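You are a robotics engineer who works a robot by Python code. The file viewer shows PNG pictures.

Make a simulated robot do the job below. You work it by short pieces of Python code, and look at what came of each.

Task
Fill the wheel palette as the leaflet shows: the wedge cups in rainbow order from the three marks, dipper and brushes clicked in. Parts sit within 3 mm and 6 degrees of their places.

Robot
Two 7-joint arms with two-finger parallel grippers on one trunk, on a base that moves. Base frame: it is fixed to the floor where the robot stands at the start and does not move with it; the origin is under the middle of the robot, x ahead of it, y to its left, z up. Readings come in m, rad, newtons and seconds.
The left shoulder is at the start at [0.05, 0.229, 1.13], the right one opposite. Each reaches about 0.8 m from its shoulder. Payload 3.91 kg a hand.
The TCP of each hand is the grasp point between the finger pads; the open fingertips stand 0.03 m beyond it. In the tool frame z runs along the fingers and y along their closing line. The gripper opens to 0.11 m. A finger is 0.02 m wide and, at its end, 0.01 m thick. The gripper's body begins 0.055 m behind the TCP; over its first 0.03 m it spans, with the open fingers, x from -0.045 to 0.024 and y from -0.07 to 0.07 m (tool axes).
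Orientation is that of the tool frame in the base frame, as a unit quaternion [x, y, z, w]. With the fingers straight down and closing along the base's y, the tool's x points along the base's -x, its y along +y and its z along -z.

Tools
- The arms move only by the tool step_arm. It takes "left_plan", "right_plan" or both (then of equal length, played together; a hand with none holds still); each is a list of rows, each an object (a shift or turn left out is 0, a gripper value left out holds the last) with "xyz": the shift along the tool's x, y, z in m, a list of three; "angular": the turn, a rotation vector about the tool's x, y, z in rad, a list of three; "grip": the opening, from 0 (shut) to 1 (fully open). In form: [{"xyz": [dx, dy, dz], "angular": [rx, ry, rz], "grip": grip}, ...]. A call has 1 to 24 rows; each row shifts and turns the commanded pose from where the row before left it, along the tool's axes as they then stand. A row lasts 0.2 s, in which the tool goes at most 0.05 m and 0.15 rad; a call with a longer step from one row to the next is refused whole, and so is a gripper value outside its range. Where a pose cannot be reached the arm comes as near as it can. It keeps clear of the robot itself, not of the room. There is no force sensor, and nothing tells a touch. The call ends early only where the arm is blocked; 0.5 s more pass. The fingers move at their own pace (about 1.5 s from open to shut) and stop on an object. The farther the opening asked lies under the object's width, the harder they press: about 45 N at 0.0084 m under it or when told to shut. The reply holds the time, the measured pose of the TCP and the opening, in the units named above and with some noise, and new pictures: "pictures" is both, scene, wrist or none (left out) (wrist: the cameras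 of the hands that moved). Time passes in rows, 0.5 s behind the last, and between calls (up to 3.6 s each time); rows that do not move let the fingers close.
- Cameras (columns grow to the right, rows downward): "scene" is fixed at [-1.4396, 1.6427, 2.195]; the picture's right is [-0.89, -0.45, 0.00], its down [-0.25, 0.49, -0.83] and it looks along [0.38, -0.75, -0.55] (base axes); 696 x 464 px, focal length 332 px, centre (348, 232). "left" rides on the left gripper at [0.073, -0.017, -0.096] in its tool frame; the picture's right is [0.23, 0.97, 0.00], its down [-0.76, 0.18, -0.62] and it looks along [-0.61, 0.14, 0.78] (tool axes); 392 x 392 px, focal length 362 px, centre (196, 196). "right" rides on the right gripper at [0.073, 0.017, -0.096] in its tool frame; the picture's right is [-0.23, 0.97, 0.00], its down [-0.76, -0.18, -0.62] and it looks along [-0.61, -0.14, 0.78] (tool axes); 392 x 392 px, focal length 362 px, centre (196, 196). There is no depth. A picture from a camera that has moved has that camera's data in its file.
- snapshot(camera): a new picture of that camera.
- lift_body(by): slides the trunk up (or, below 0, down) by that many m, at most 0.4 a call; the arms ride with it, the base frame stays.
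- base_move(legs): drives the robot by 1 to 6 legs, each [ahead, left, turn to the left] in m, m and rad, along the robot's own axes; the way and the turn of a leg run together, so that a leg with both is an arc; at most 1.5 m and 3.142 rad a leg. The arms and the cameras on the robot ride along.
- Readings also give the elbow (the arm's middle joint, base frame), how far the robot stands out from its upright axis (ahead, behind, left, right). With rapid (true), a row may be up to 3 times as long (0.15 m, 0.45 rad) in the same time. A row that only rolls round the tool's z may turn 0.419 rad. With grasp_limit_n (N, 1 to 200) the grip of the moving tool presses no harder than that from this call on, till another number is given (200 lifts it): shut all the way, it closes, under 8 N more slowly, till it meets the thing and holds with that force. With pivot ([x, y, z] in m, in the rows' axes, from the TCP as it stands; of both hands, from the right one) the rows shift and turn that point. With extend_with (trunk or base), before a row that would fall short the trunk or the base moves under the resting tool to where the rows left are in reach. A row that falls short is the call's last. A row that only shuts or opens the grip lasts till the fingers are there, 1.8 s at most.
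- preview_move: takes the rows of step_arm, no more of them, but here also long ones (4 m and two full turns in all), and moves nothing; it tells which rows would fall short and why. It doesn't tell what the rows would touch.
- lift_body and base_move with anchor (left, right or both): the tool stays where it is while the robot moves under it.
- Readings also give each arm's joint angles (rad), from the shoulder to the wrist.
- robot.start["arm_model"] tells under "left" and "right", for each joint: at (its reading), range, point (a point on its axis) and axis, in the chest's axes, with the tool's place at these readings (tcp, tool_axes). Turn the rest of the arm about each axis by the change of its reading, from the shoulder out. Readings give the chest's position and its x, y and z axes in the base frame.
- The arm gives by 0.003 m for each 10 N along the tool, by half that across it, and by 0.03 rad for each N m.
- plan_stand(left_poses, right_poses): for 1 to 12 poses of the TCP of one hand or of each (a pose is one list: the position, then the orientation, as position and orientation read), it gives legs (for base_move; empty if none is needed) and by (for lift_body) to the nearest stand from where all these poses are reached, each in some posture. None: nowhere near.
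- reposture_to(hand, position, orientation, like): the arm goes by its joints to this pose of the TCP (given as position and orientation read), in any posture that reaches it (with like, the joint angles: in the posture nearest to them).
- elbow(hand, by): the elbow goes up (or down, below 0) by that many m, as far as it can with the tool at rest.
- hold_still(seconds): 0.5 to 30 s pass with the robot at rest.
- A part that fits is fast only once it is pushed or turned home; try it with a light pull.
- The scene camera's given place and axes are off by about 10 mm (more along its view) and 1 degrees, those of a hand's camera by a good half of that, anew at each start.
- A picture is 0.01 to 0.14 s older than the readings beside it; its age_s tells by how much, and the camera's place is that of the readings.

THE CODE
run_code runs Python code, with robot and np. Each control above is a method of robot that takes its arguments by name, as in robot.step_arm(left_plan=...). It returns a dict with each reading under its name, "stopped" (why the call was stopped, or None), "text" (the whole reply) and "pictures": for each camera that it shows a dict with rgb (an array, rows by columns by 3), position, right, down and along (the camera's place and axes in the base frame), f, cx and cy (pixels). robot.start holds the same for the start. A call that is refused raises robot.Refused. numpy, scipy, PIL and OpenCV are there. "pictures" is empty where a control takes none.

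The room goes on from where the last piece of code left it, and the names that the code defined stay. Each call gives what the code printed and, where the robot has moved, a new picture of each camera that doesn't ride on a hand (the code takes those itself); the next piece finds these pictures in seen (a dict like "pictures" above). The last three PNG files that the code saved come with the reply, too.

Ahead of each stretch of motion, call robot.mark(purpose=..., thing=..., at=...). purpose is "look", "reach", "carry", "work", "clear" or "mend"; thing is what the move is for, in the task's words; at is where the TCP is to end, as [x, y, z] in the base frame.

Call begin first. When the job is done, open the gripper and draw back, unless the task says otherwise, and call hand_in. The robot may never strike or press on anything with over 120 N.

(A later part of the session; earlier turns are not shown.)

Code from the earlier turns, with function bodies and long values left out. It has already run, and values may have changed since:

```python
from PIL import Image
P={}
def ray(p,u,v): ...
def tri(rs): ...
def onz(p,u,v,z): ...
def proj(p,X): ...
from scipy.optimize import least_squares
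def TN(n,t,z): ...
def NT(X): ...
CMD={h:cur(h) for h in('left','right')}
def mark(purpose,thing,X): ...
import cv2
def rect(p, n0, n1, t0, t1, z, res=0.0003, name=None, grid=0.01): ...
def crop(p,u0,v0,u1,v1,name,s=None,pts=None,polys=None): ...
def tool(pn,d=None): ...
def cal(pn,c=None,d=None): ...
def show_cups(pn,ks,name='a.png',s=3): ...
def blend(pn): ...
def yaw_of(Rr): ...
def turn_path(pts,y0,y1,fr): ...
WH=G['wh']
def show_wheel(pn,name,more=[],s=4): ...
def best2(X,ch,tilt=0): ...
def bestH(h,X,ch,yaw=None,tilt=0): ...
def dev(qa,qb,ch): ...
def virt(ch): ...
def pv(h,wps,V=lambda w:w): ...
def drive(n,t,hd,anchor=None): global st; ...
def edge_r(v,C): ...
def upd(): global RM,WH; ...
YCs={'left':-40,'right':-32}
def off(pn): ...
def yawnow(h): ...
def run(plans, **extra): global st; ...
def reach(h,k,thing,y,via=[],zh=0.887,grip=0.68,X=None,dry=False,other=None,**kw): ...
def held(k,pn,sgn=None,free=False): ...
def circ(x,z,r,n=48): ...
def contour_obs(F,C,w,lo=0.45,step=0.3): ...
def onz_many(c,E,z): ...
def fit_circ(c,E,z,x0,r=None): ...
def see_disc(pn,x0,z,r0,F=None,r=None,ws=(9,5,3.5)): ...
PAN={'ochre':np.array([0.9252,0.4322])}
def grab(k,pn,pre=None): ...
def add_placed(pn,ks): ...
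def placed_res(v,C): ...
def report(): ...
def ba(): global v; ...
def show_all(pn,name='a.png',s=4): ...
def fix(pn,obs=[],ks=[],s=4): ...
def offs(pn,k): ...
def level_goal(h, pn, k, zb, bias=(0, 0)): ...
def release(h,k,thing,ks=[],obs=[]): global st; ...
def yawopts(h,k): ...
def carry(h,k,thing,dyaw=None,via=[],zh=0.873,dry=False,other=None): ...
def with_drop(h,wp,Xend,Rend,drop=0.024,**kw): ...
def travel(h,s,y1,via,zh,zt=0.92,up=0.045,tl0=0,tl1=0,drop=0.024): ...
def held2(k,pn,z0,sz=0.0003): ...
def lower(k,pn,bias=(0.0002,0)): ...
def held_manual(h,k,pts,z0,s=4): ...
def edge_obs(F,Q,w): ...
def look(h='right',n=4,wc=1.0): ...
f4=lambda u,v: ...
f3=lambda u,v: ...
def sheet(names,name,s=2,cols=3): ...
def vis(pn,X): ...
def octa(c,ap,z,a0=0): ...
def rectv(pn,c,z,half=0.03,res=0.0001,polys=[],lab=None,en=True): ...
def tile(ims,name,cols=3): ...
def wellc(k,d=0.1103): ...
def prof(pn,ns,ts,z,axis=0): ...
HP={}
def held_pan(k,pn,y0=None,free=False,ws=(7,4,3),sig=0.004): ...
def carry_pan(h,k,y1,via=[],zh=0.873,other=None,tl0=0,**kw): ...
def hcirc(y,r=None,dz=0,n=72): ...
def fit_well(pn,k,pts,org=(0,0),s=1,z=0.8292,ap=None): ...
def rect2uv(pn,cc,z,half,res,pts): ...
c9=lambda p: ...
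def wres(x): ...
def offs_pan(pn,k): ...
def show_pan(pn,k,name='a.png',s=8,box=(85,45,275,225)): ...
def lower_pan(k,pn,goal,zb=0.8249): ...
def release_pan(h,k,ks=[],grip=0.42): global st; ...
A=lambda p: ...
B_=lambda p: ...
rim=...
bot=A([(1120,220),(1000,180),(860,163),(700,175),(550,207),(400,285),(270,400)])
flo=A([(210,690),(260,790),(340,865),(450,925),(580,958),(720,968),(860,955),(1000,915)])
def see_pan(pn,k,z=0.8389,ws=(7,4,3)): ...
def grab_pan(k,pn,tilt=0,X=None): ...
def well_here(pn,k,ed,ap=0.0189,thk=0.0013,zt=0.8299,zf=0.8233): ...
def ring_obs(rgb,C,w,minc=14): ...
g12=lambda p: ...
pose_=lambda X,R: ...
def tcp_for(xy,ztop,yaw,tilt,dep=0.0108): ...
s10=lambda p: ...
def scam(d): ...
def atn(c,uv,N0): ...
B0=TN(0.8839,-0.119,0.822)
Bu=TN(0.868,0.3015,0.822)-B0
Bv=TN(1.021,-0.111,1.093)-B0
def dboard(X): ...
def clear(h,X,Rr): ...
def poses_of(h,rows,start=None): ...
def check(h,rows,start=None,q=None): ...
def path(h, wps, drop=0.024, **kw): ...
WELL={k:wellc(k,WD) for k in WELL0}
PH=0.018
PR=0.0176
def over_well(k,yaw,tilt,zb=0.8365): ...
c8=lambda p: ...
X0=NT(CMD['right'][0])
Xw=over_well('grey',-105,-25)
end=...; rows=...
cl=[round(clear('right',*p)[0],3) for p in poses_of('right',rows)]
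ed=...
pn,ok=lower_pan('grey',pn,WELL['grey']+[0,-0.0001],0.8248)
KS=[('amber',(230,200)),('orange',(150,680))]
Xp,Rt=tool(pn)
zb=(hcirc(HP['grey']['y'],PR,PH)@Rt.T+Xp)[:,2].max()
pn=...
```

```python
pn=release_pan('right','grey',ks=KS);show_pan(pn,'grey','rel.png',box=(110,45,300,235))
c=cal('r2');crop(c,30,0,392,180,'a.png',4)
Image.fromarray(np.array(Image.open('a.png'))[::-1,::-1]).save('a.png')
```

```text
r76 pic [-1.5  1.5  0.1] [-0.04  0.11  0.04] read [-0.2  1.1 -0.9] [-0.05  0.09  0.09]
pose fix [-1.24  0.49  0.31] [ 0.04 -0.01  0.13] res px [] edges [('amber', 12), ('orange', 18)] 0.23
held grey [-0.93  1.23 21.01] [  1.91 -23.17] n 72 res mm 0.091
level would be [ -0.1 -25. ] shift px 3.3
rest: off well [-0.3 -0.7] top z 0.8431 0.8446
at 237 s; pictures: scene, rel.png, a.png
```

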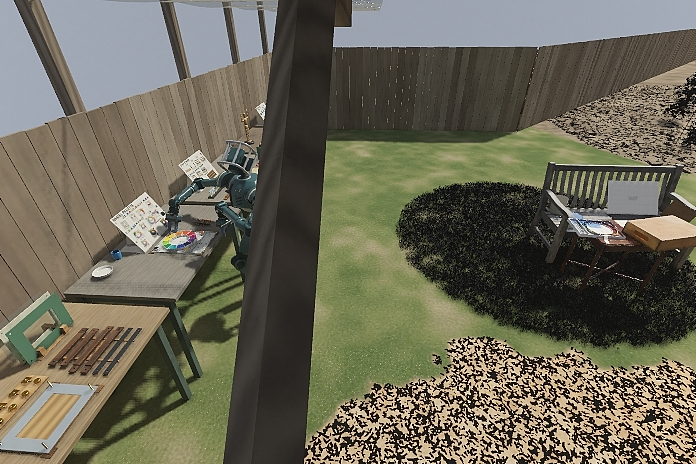

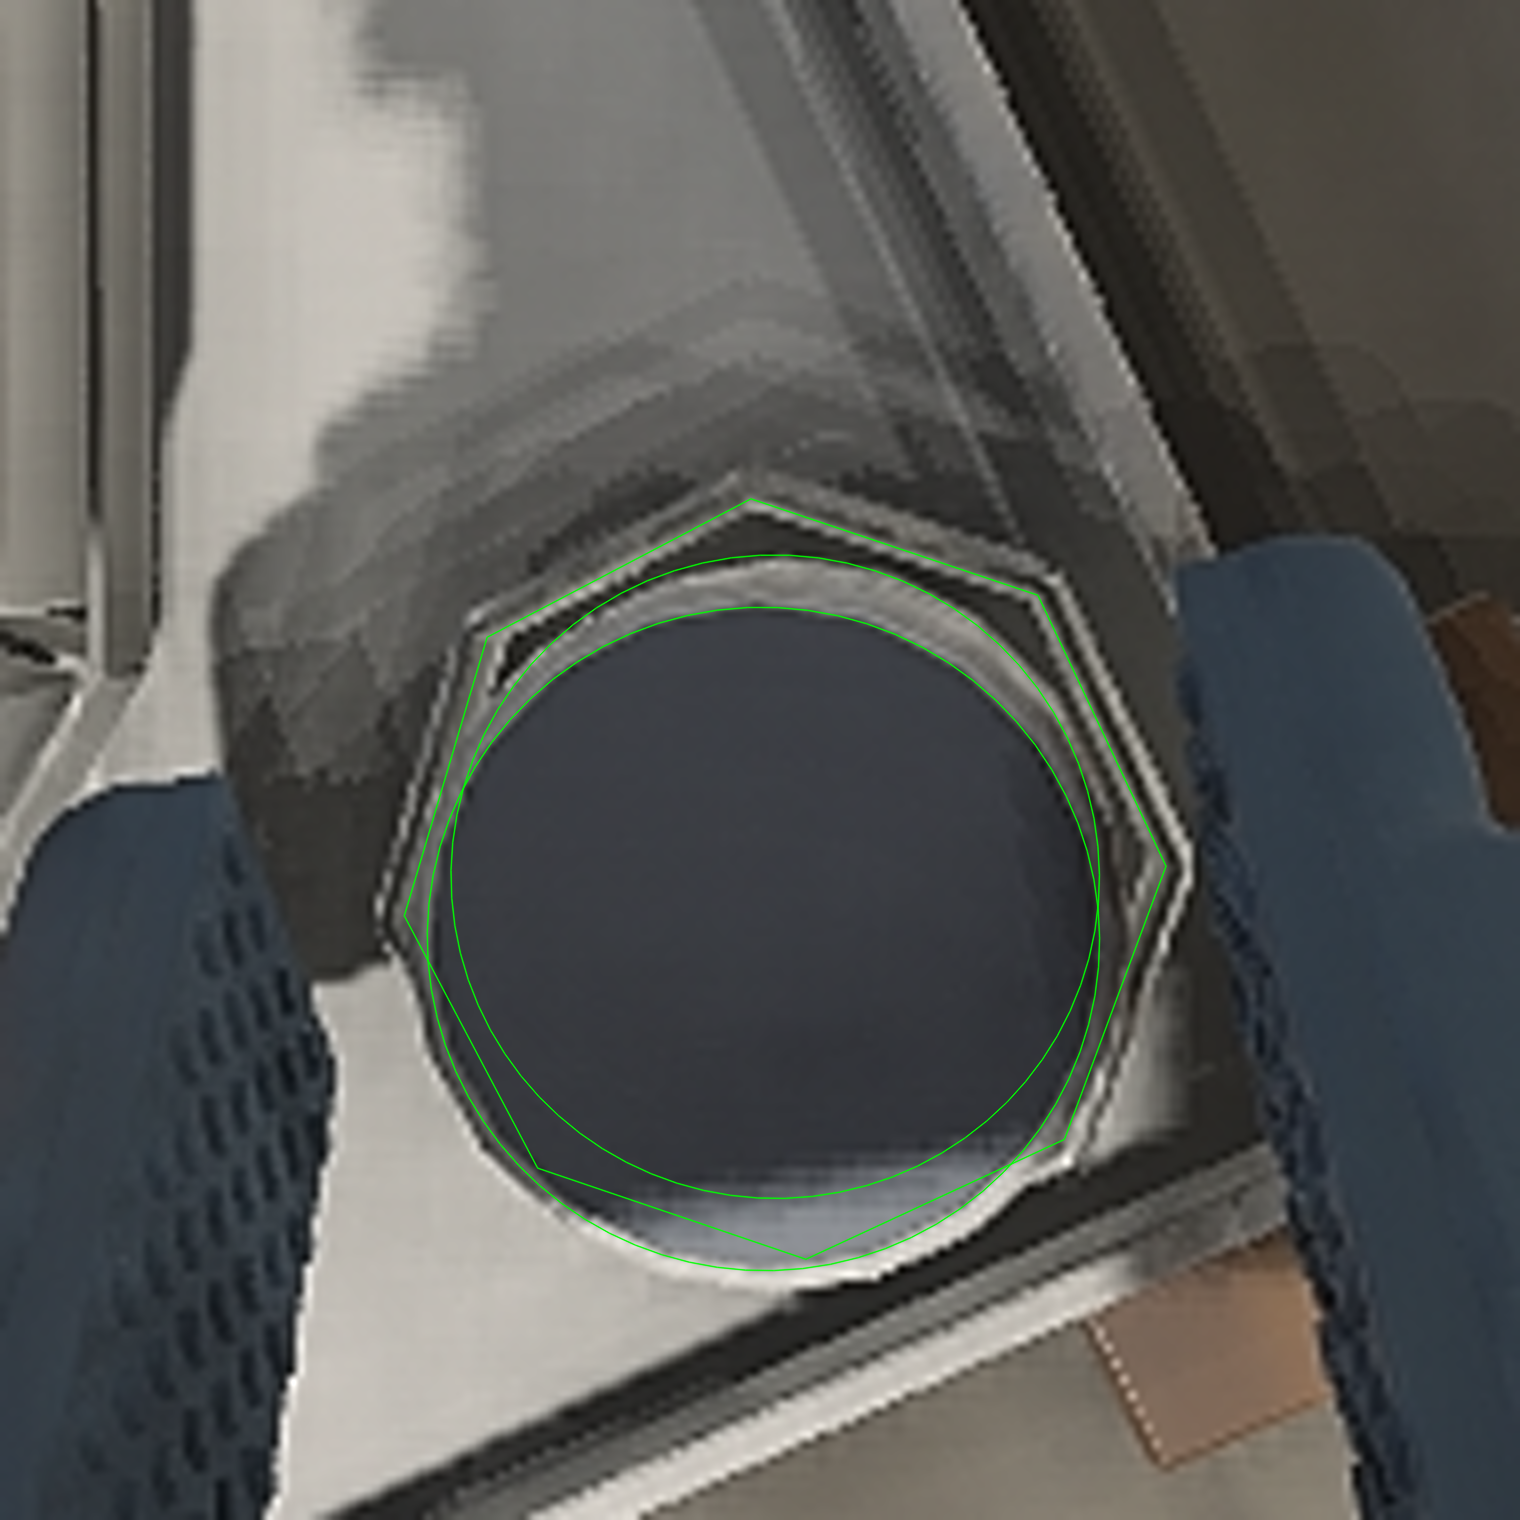

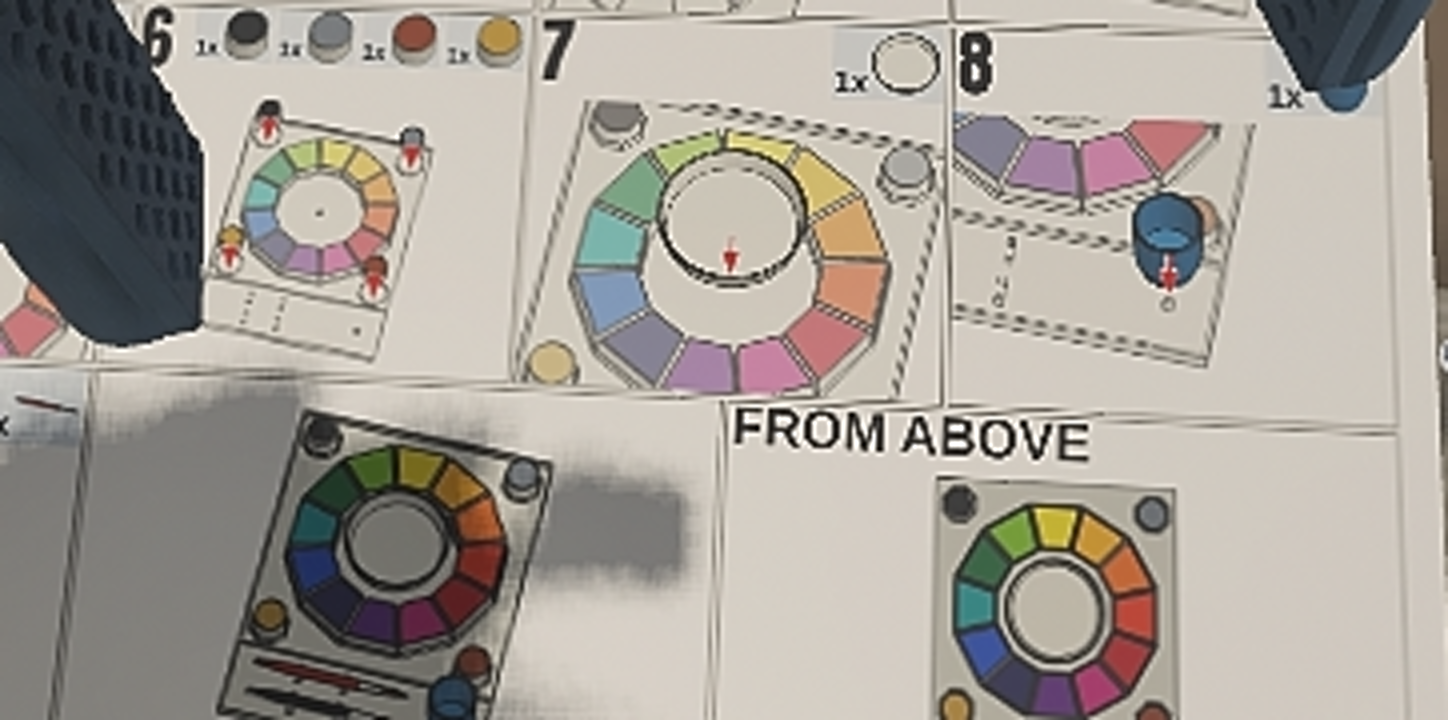

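```python
crop(cal('l38'),290,115,392,300,'a.png',8)
for nm,X in [('centre',TN(*WH[:2],0.83)),('dip',TN(0.508,0.053,0.83))]:
    print(nm,[(k,proj(cal(k),X).round().tolist(),NT(cal(k)['position']).round(2).tolist()) for k in P if k[0] in 'lr' and k[1:2].isdigit() and vis(k,X)])
```

```text
centre [('r1', [326.0, 93.0], [0.52, 0.07, 1.16]), ('r23', [24.0, 156.0], [0.7, 0.03, 0.98]), ('r24', [5.0, 186.0], [0.7, 0.03, 0.96]), ('r25', [5.0, 188.0], [0.7, 0.03, 0.96]), ('r28', [23.0, 161.0], [0.79, 0.23, 0.98]), ('r34', [23.0, 157.0], [0.76, 0.05, 0.98]), ('r42', [302.0, 68.0], [0.63, 0.05, 1.09]), ('l15', [358.0, 160.0], [0.67, 0.03, 0.98]), ('l16', [372.0, 179.0], [0.67, 0.04, 0.96]), ('l17', [372.0, 179.0], [0.67, 0.03, 0.96]), ('l18', [376.0, 188.0], [0.68, 0.04, 0.96]), ('l19', [376.0, 188.0], [0.68, 0.04, 0.96]), ('r56', [18.0, 172.0], [0.67, 0.29, 0.97]), ('r58', [6.0, 186.0], [0.67, 0.29, 0.96]), ('l43', [250.0, 223.0], [0.58, 0.35, 1.06])]
dip [('r23', [387.0, 241.0], [0.7, 0.03, 0.98]), ('r64', [340.0, 161.0], [0.66, 0.14, 1.05]), ('l43', [34.0, 257.0], [0.58, 0.35, 1.06]), ('r69', [68.0, 185.0], [0.6, 0.07, 0.99]), ('r70', [59.0, 195.0], [0.6, 0.07, 0.98]), ('r71', [56.0, 195.0], [0.6, 0.07, 0.98])]
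at 237 s; pictures: a.png
```

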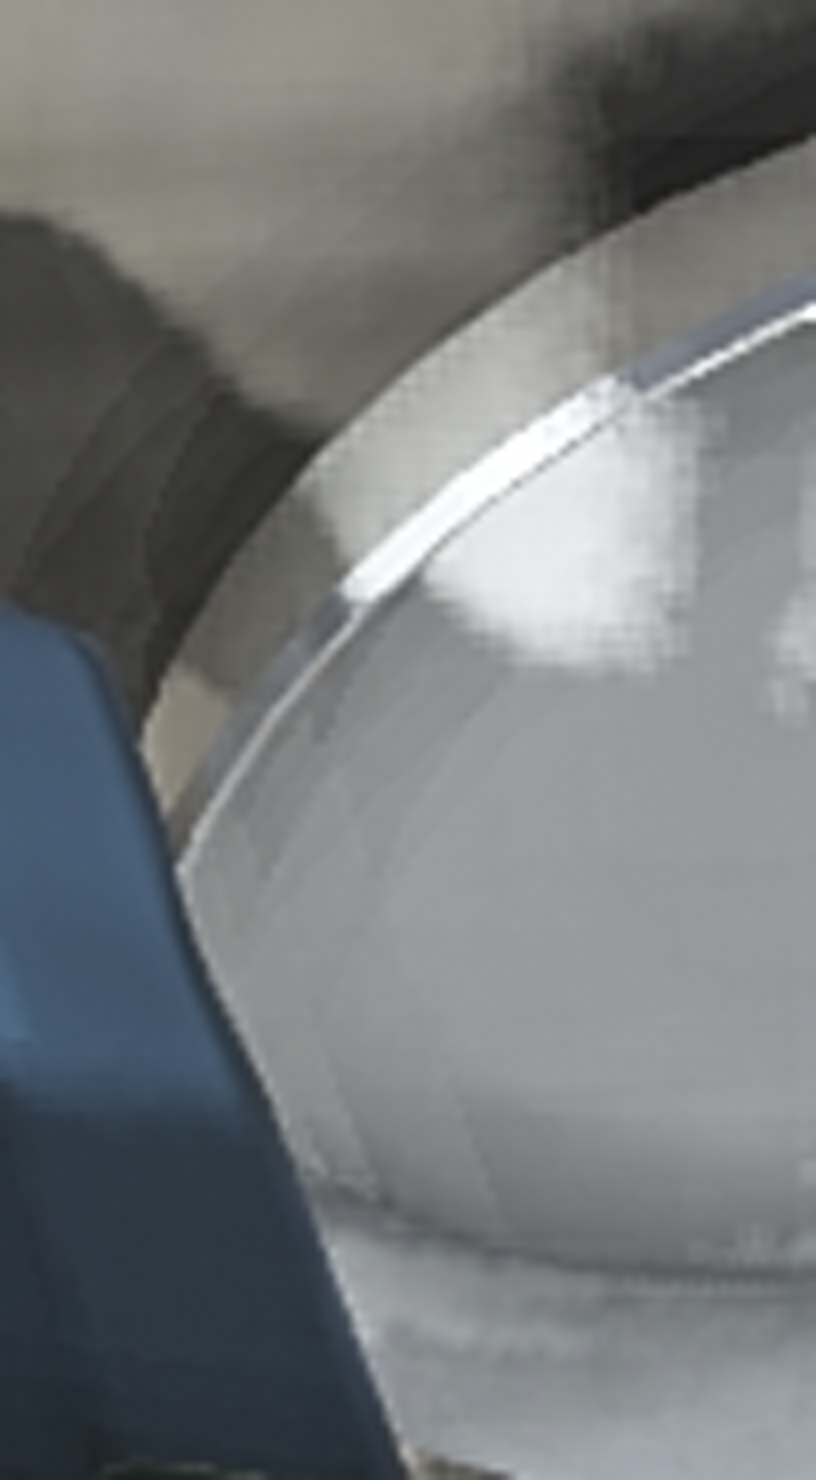

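```python
d8=lambda p:np.array(p)/8+[290,115]
rim2=d8([(810,272),(700,326),(610,377),(500,447),(420,512),(345,585),(250,705),(180,820)])
bot2=d8([(810,137),(650,210),(520,285),(400,372),(300,472),(210,600),(145,725)])
flo2=d8([(320,1203),(450,1243),(600,1268),(800,1278)])
def dres(x):
    r=[]
    for c_,sets in[(cal('l12'),(rim,bot,flo)),(cal('l38'),(rim2,bot2,flo2))]:
        for E,(z,rr) in zip(sets,x[2:].reshape(3,2)):
            r+=list(np.linalg.norm(onz_many(c_,E,z)[:,:2]-x[:2],axis=1)-rr)
    return np.array(r)
o=least_squares(lambda x:dres(x)/0.0003,[0.991,0.545,0.85,0.057,0.831,0.05,0.835,0.0495],x_scale=0.001,loss='soft_l1');print(o.x,np.abs(dres(o.x)).mean())
def patch(pn,X,half=20,s=12,polys=[]):
    c=cal(pn);u,v=np.round(proj(c,X)).astype(int);a=np.pad(c['rgb'],((60,60),(60,60),(0,0)),mode='edge')[v+60-half:v+60+half,u+60-half:u+60+half].astype(np.float32)
    lo,hi=np.percentile(a,[0.3,99.8]);a=np.clip((a-lo)/(hi-lo),0,1)*255;im=np.clip(cv2.resize(a,None,fx=s,fy=s,interpolation=cv2.INTER_CUBIC),0,255).astype(np.uint8)
    for pl in polys:cv2.polylines(im,[np.round(((proj(c,pl)-[u-half,v-half])*s-0.5)*16).astype(np.int32)],True,(0,255,0),1,cv2.LINE_AA,4)
    cv2.putText(im,'%s %d,%d'%(pn,u-half,v-half),(5,20),0,0.6,(255,0,255),2);return im
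Xc=TN(*WH[:2],0.83)
tile([patch(k,Xc) for k in['r23','r28','r34','r42','l15','l17','l19','r56','r1']],'a.png')
Xd=TN(0.508,0.053,0.83)
tile([patch(k,Xd) for k in['r64','r69','r70','r71']],'b.png',2)
```

```text
[0.9896 0.5461 0.8516 0.0564 0.8344 0.0515 0.836  0.0498] 0.0004255097399509882
at 237 s; pictures: a.png, b.png
```

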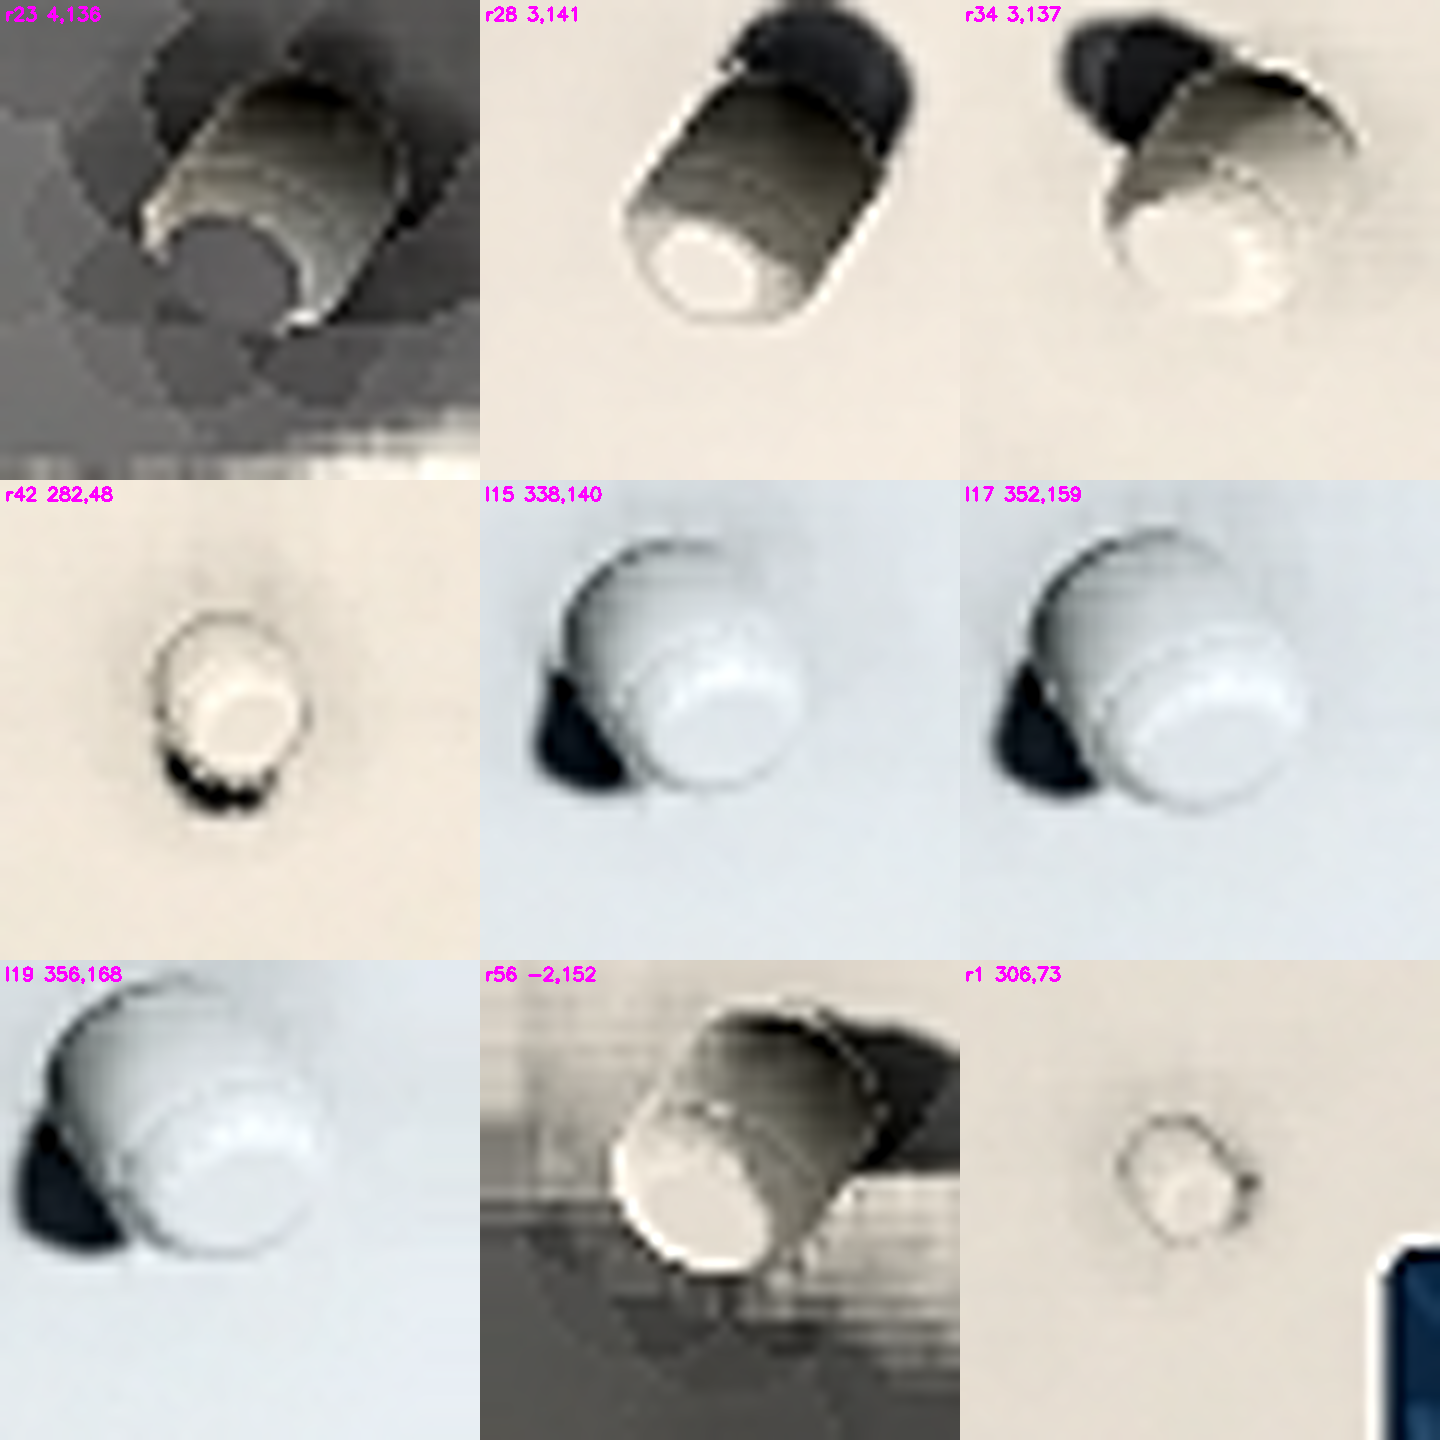

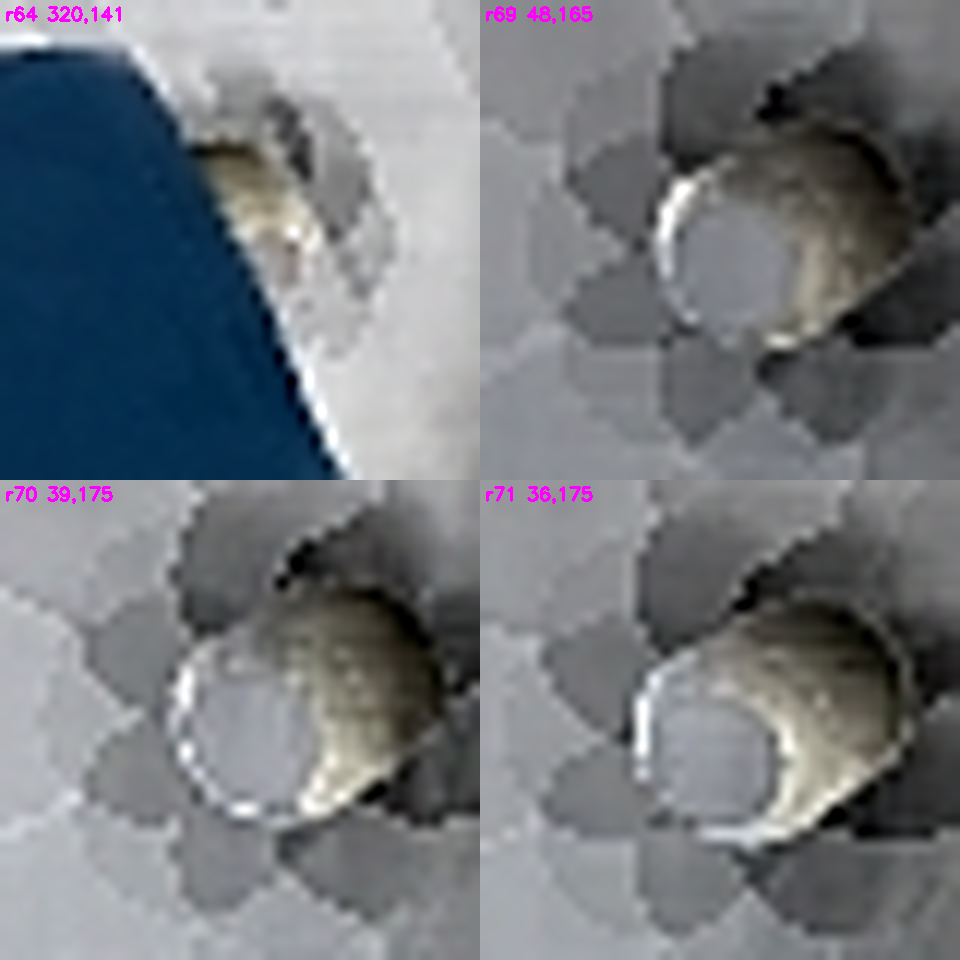

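```python
ob={'r23':((228,275),(4,136)),'r28':((223,266),(3,141)),'r34':((225,258),(3,137)),'r42':((248,238),(282,48)),'l15':((248,248),(338,140)),'l17':((255,255),(352,159)),'l19':((245,225),(356,168)),'r1':((230,243),(306,73))}
X,e=tri([ray(cal(k),*(np.array(a)/12+b)) for k,(a,b) in ob.items()]);PEG=NT(X);print(PEG,np.round(np.array(e)*1000,2),WH)
od={'r69':((255,263),(48,165)),'r70':((252,265),(39,175)),'r71':((232,282),(36,175))}
for k,(a,b) in od.items():print(k,NT(onz(cal(k),*(np.array(a)/12+b),PEG[2])))
PEG2=np.mean([NT(onz(cal(k),*(np.array(a)/12+b),PEG[2])) for k,(a,b) in od.items()],0)
pg=lambda p:[circ(p,p[2],0.0027),circ(p,p[2]-0.0015,0.004),circ(p,0.8235,0.004)]
tile([patch(k,Xc,polys=pg(PEG)) for k in['r23','r28','l17']]+[patch(k,Xd,polys=pg(PEG2)) for k in['r64','r69','r71']],'a.png')
# brushes and clips
rect(cal('r65'),0.53,0.75,-0.2,-0.04,0.838,0.0002,'b.png');rect(cal('r64'),0.46,0.56,0.13,0.30,0.828,0.00012,'c.png')
```

```text
[0.6868 0.1562 0.8313] [0.84 0.19 0.47 0.48 0.17 0.25 0.91 0.54] [0.6871 0.1564 0.0016]
r69 [0.5087 0.0521 0.8313]
r70 [0.5087 0.0519 0.8313]
r71 [0.5079 0.0519 0.8313]
at 237 s; pictures: a.png, b.png, c.png
```

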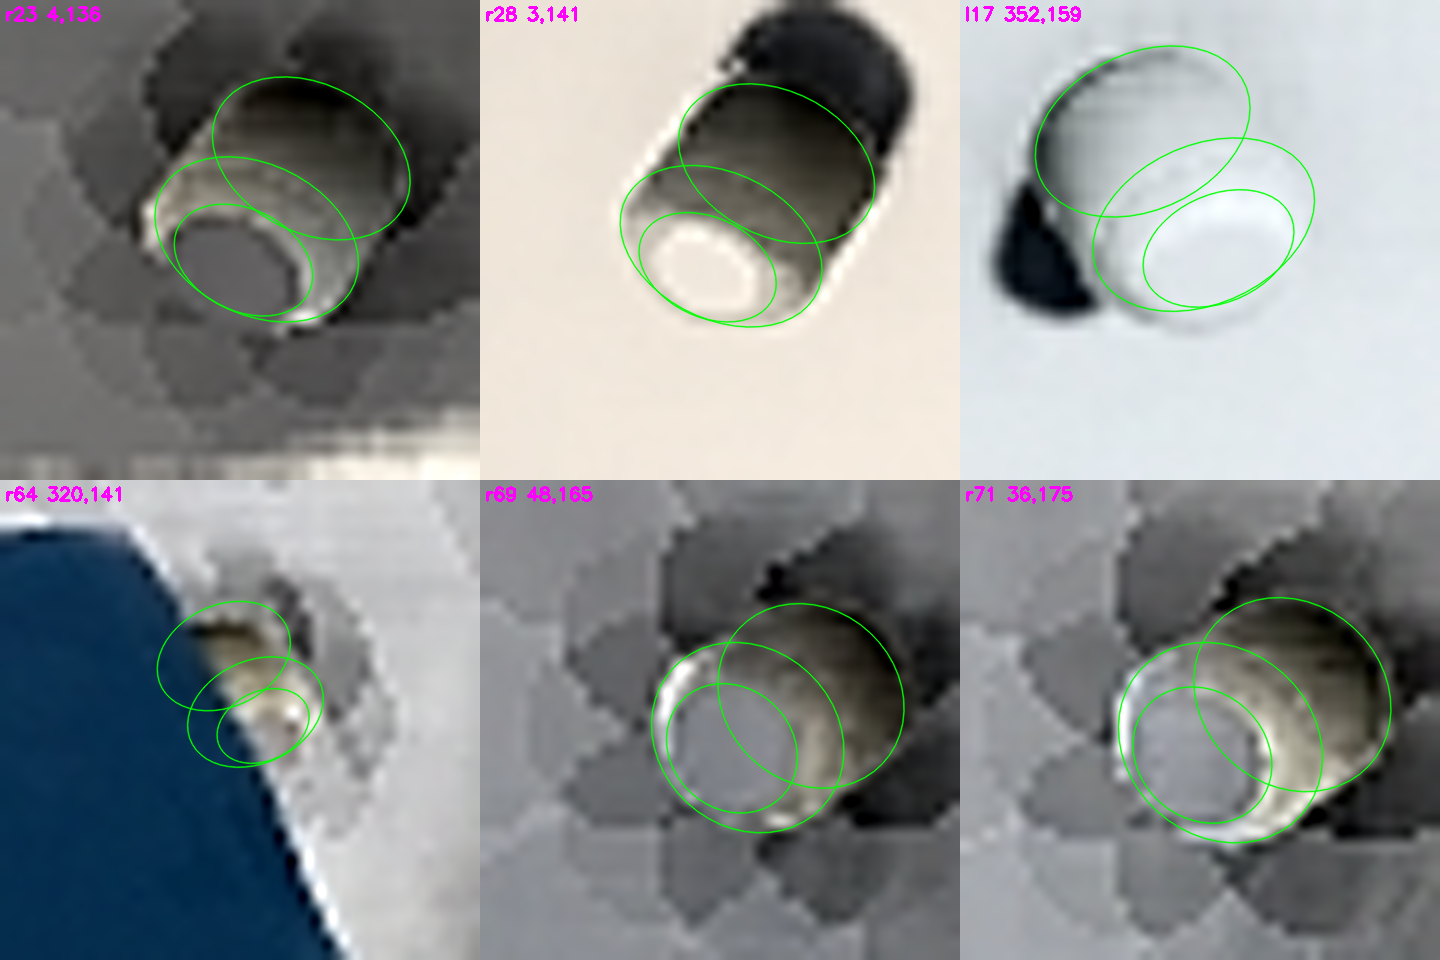

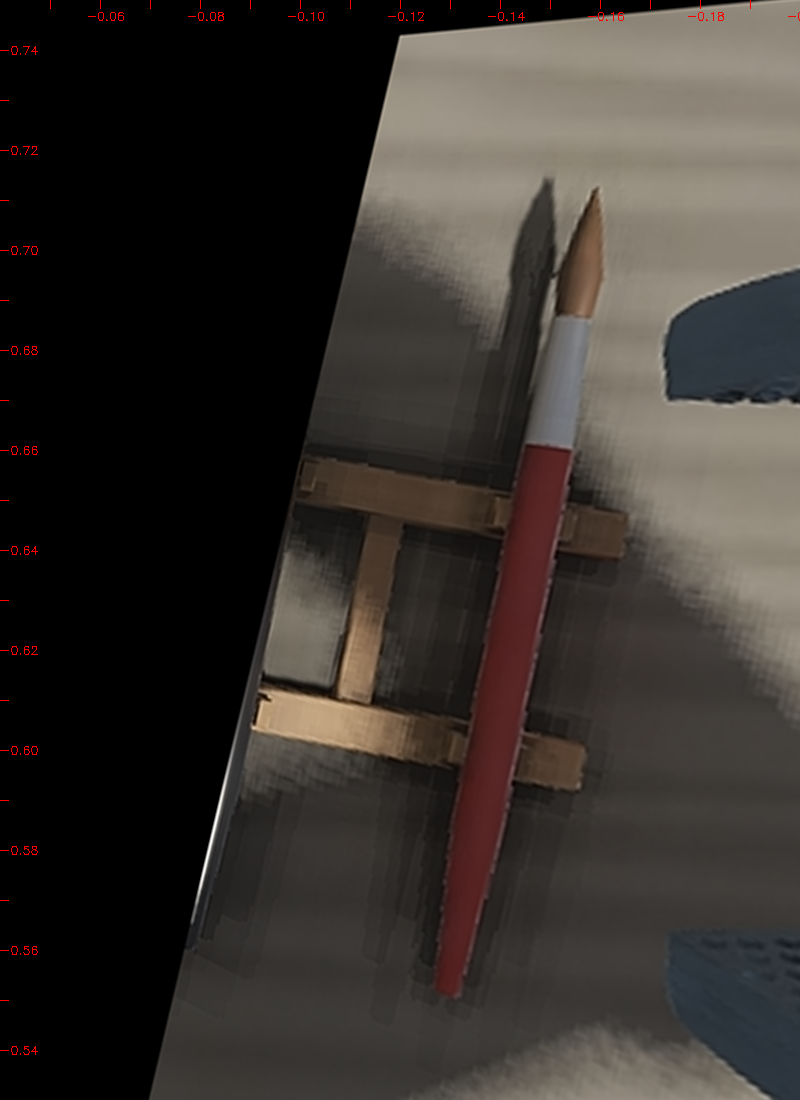

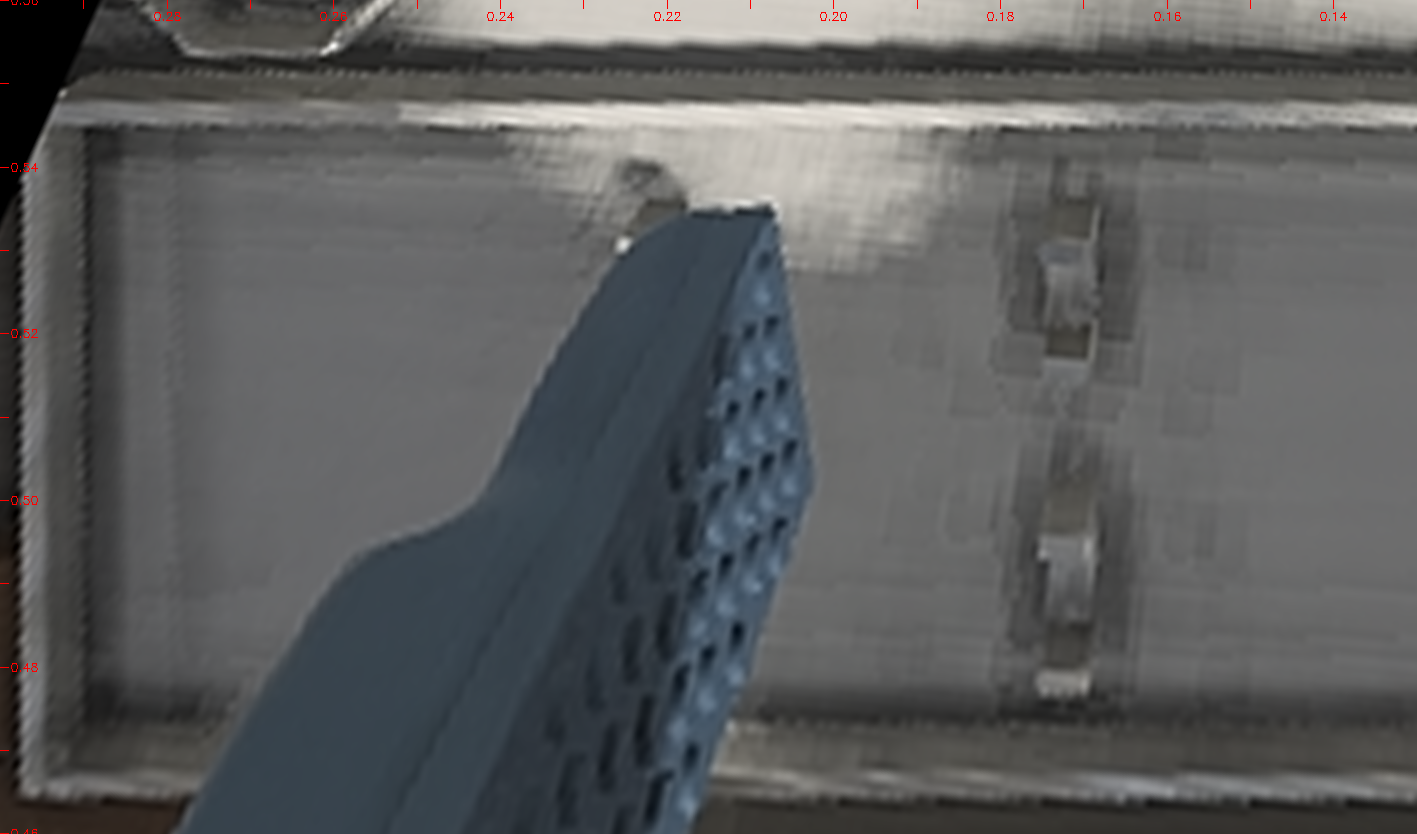

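```python
eu=-Bu/np.linalg.norm(Bu);ev=Bv-(Bv@eu)*eu;ev/=np.linalg.norm(ev);BL=B0+Bu;en=np.cross(eu,ev)
def leaf(pn,u0,u1,v0,v1,res=0.0001,d=0):
    c=cal(pn);U,V=np.meshgrid(np.arange(u0,u1,res),np.arange(v1,v0,-res));X=BL+U[...,None]*eu+V[...,None]*ev+d*en
    uv=proj(c,X).astype(np.float32)-0.5;im=np.clip(cv2.remap(c['rgb'].astype(np.float32),uv[...,0],uv[...,1],cv2.INTER_CUBIC),0,255).astype(np.uint8)
    cv2.putText(im,pn,(5,20),0,0.7,(255,0,255),2);return im
Xf=BL+0.345*eu+0.02*ev;X9=BL+0.07*eu+0.03*ev;Xm=BL+0.21*eu+0.02*ev
for X in(Xf,Xm,X9):print([(k,round(np.linalg.norm(cal(k)['position']-X),2)) for k in P if k[0] in 'lr' and k[1:2].isdigit() and vis(k,X)])
tile([leaf(k,0.31,0.38,0.0,0.05,0.0001) for k in['r1','r3','r4b','r2']],'a.png',2)
```

```text
[('r1', np.float64(0.5)), ('r3', np.float64(0.34)), ('r12', np.float64(0.18)), ('r13', np.float64(0.19)), ('r14', np.float64(0.19)), ('r15', np.float64(0.17))]
[('r1', np.float64(0.48)), ('r39', np.float64(0.23)), ('r40', np.float64(0.21)), ('r41', np.float64(0.21)), ('r42', np.float64(0.36))]
[('r42', np.float64(0.39))]
at 237 s; pictures: a.png
```

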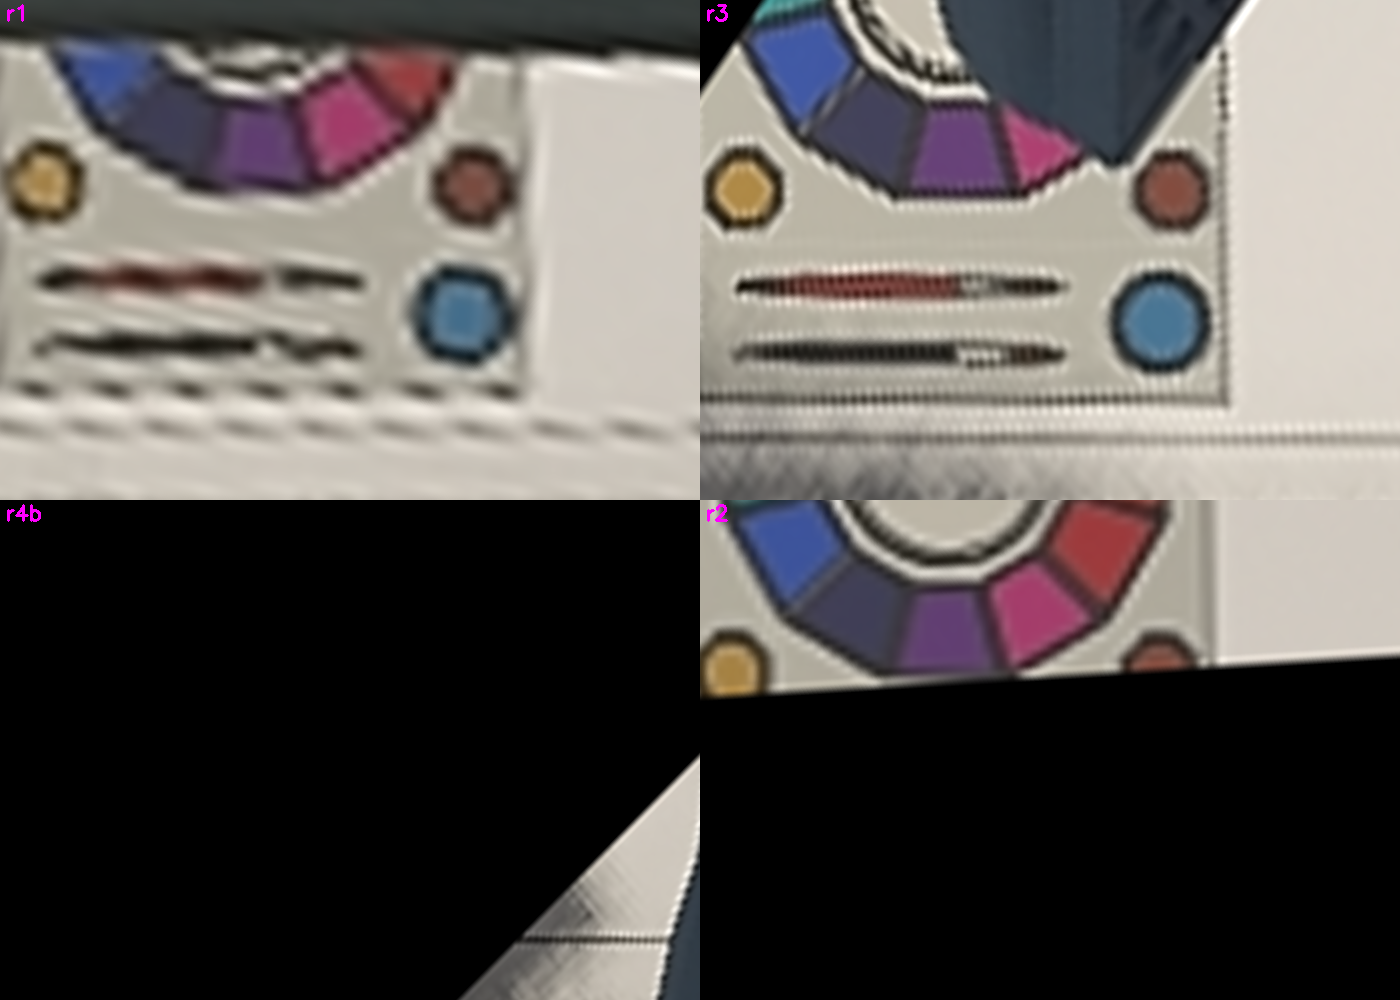

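```python
tile([leaf(k,0.305,0.375,0.0,0.05,0.0001) for k in['r12','r13','r14','r15']],'a.png',2)
tile([leaf(k,0.17,0.25,0.0,0.057,0.000115) for k in['r39','r40','r42','r2']],'b.png',2)
tile([leaf(k,0.02,0.14,0.0,0.08,0.00017) for k in['l33','l35','l36','l30']],'c.png',2)
```

```text
at 237 s; pictures: a.png, b.png, c.png
```

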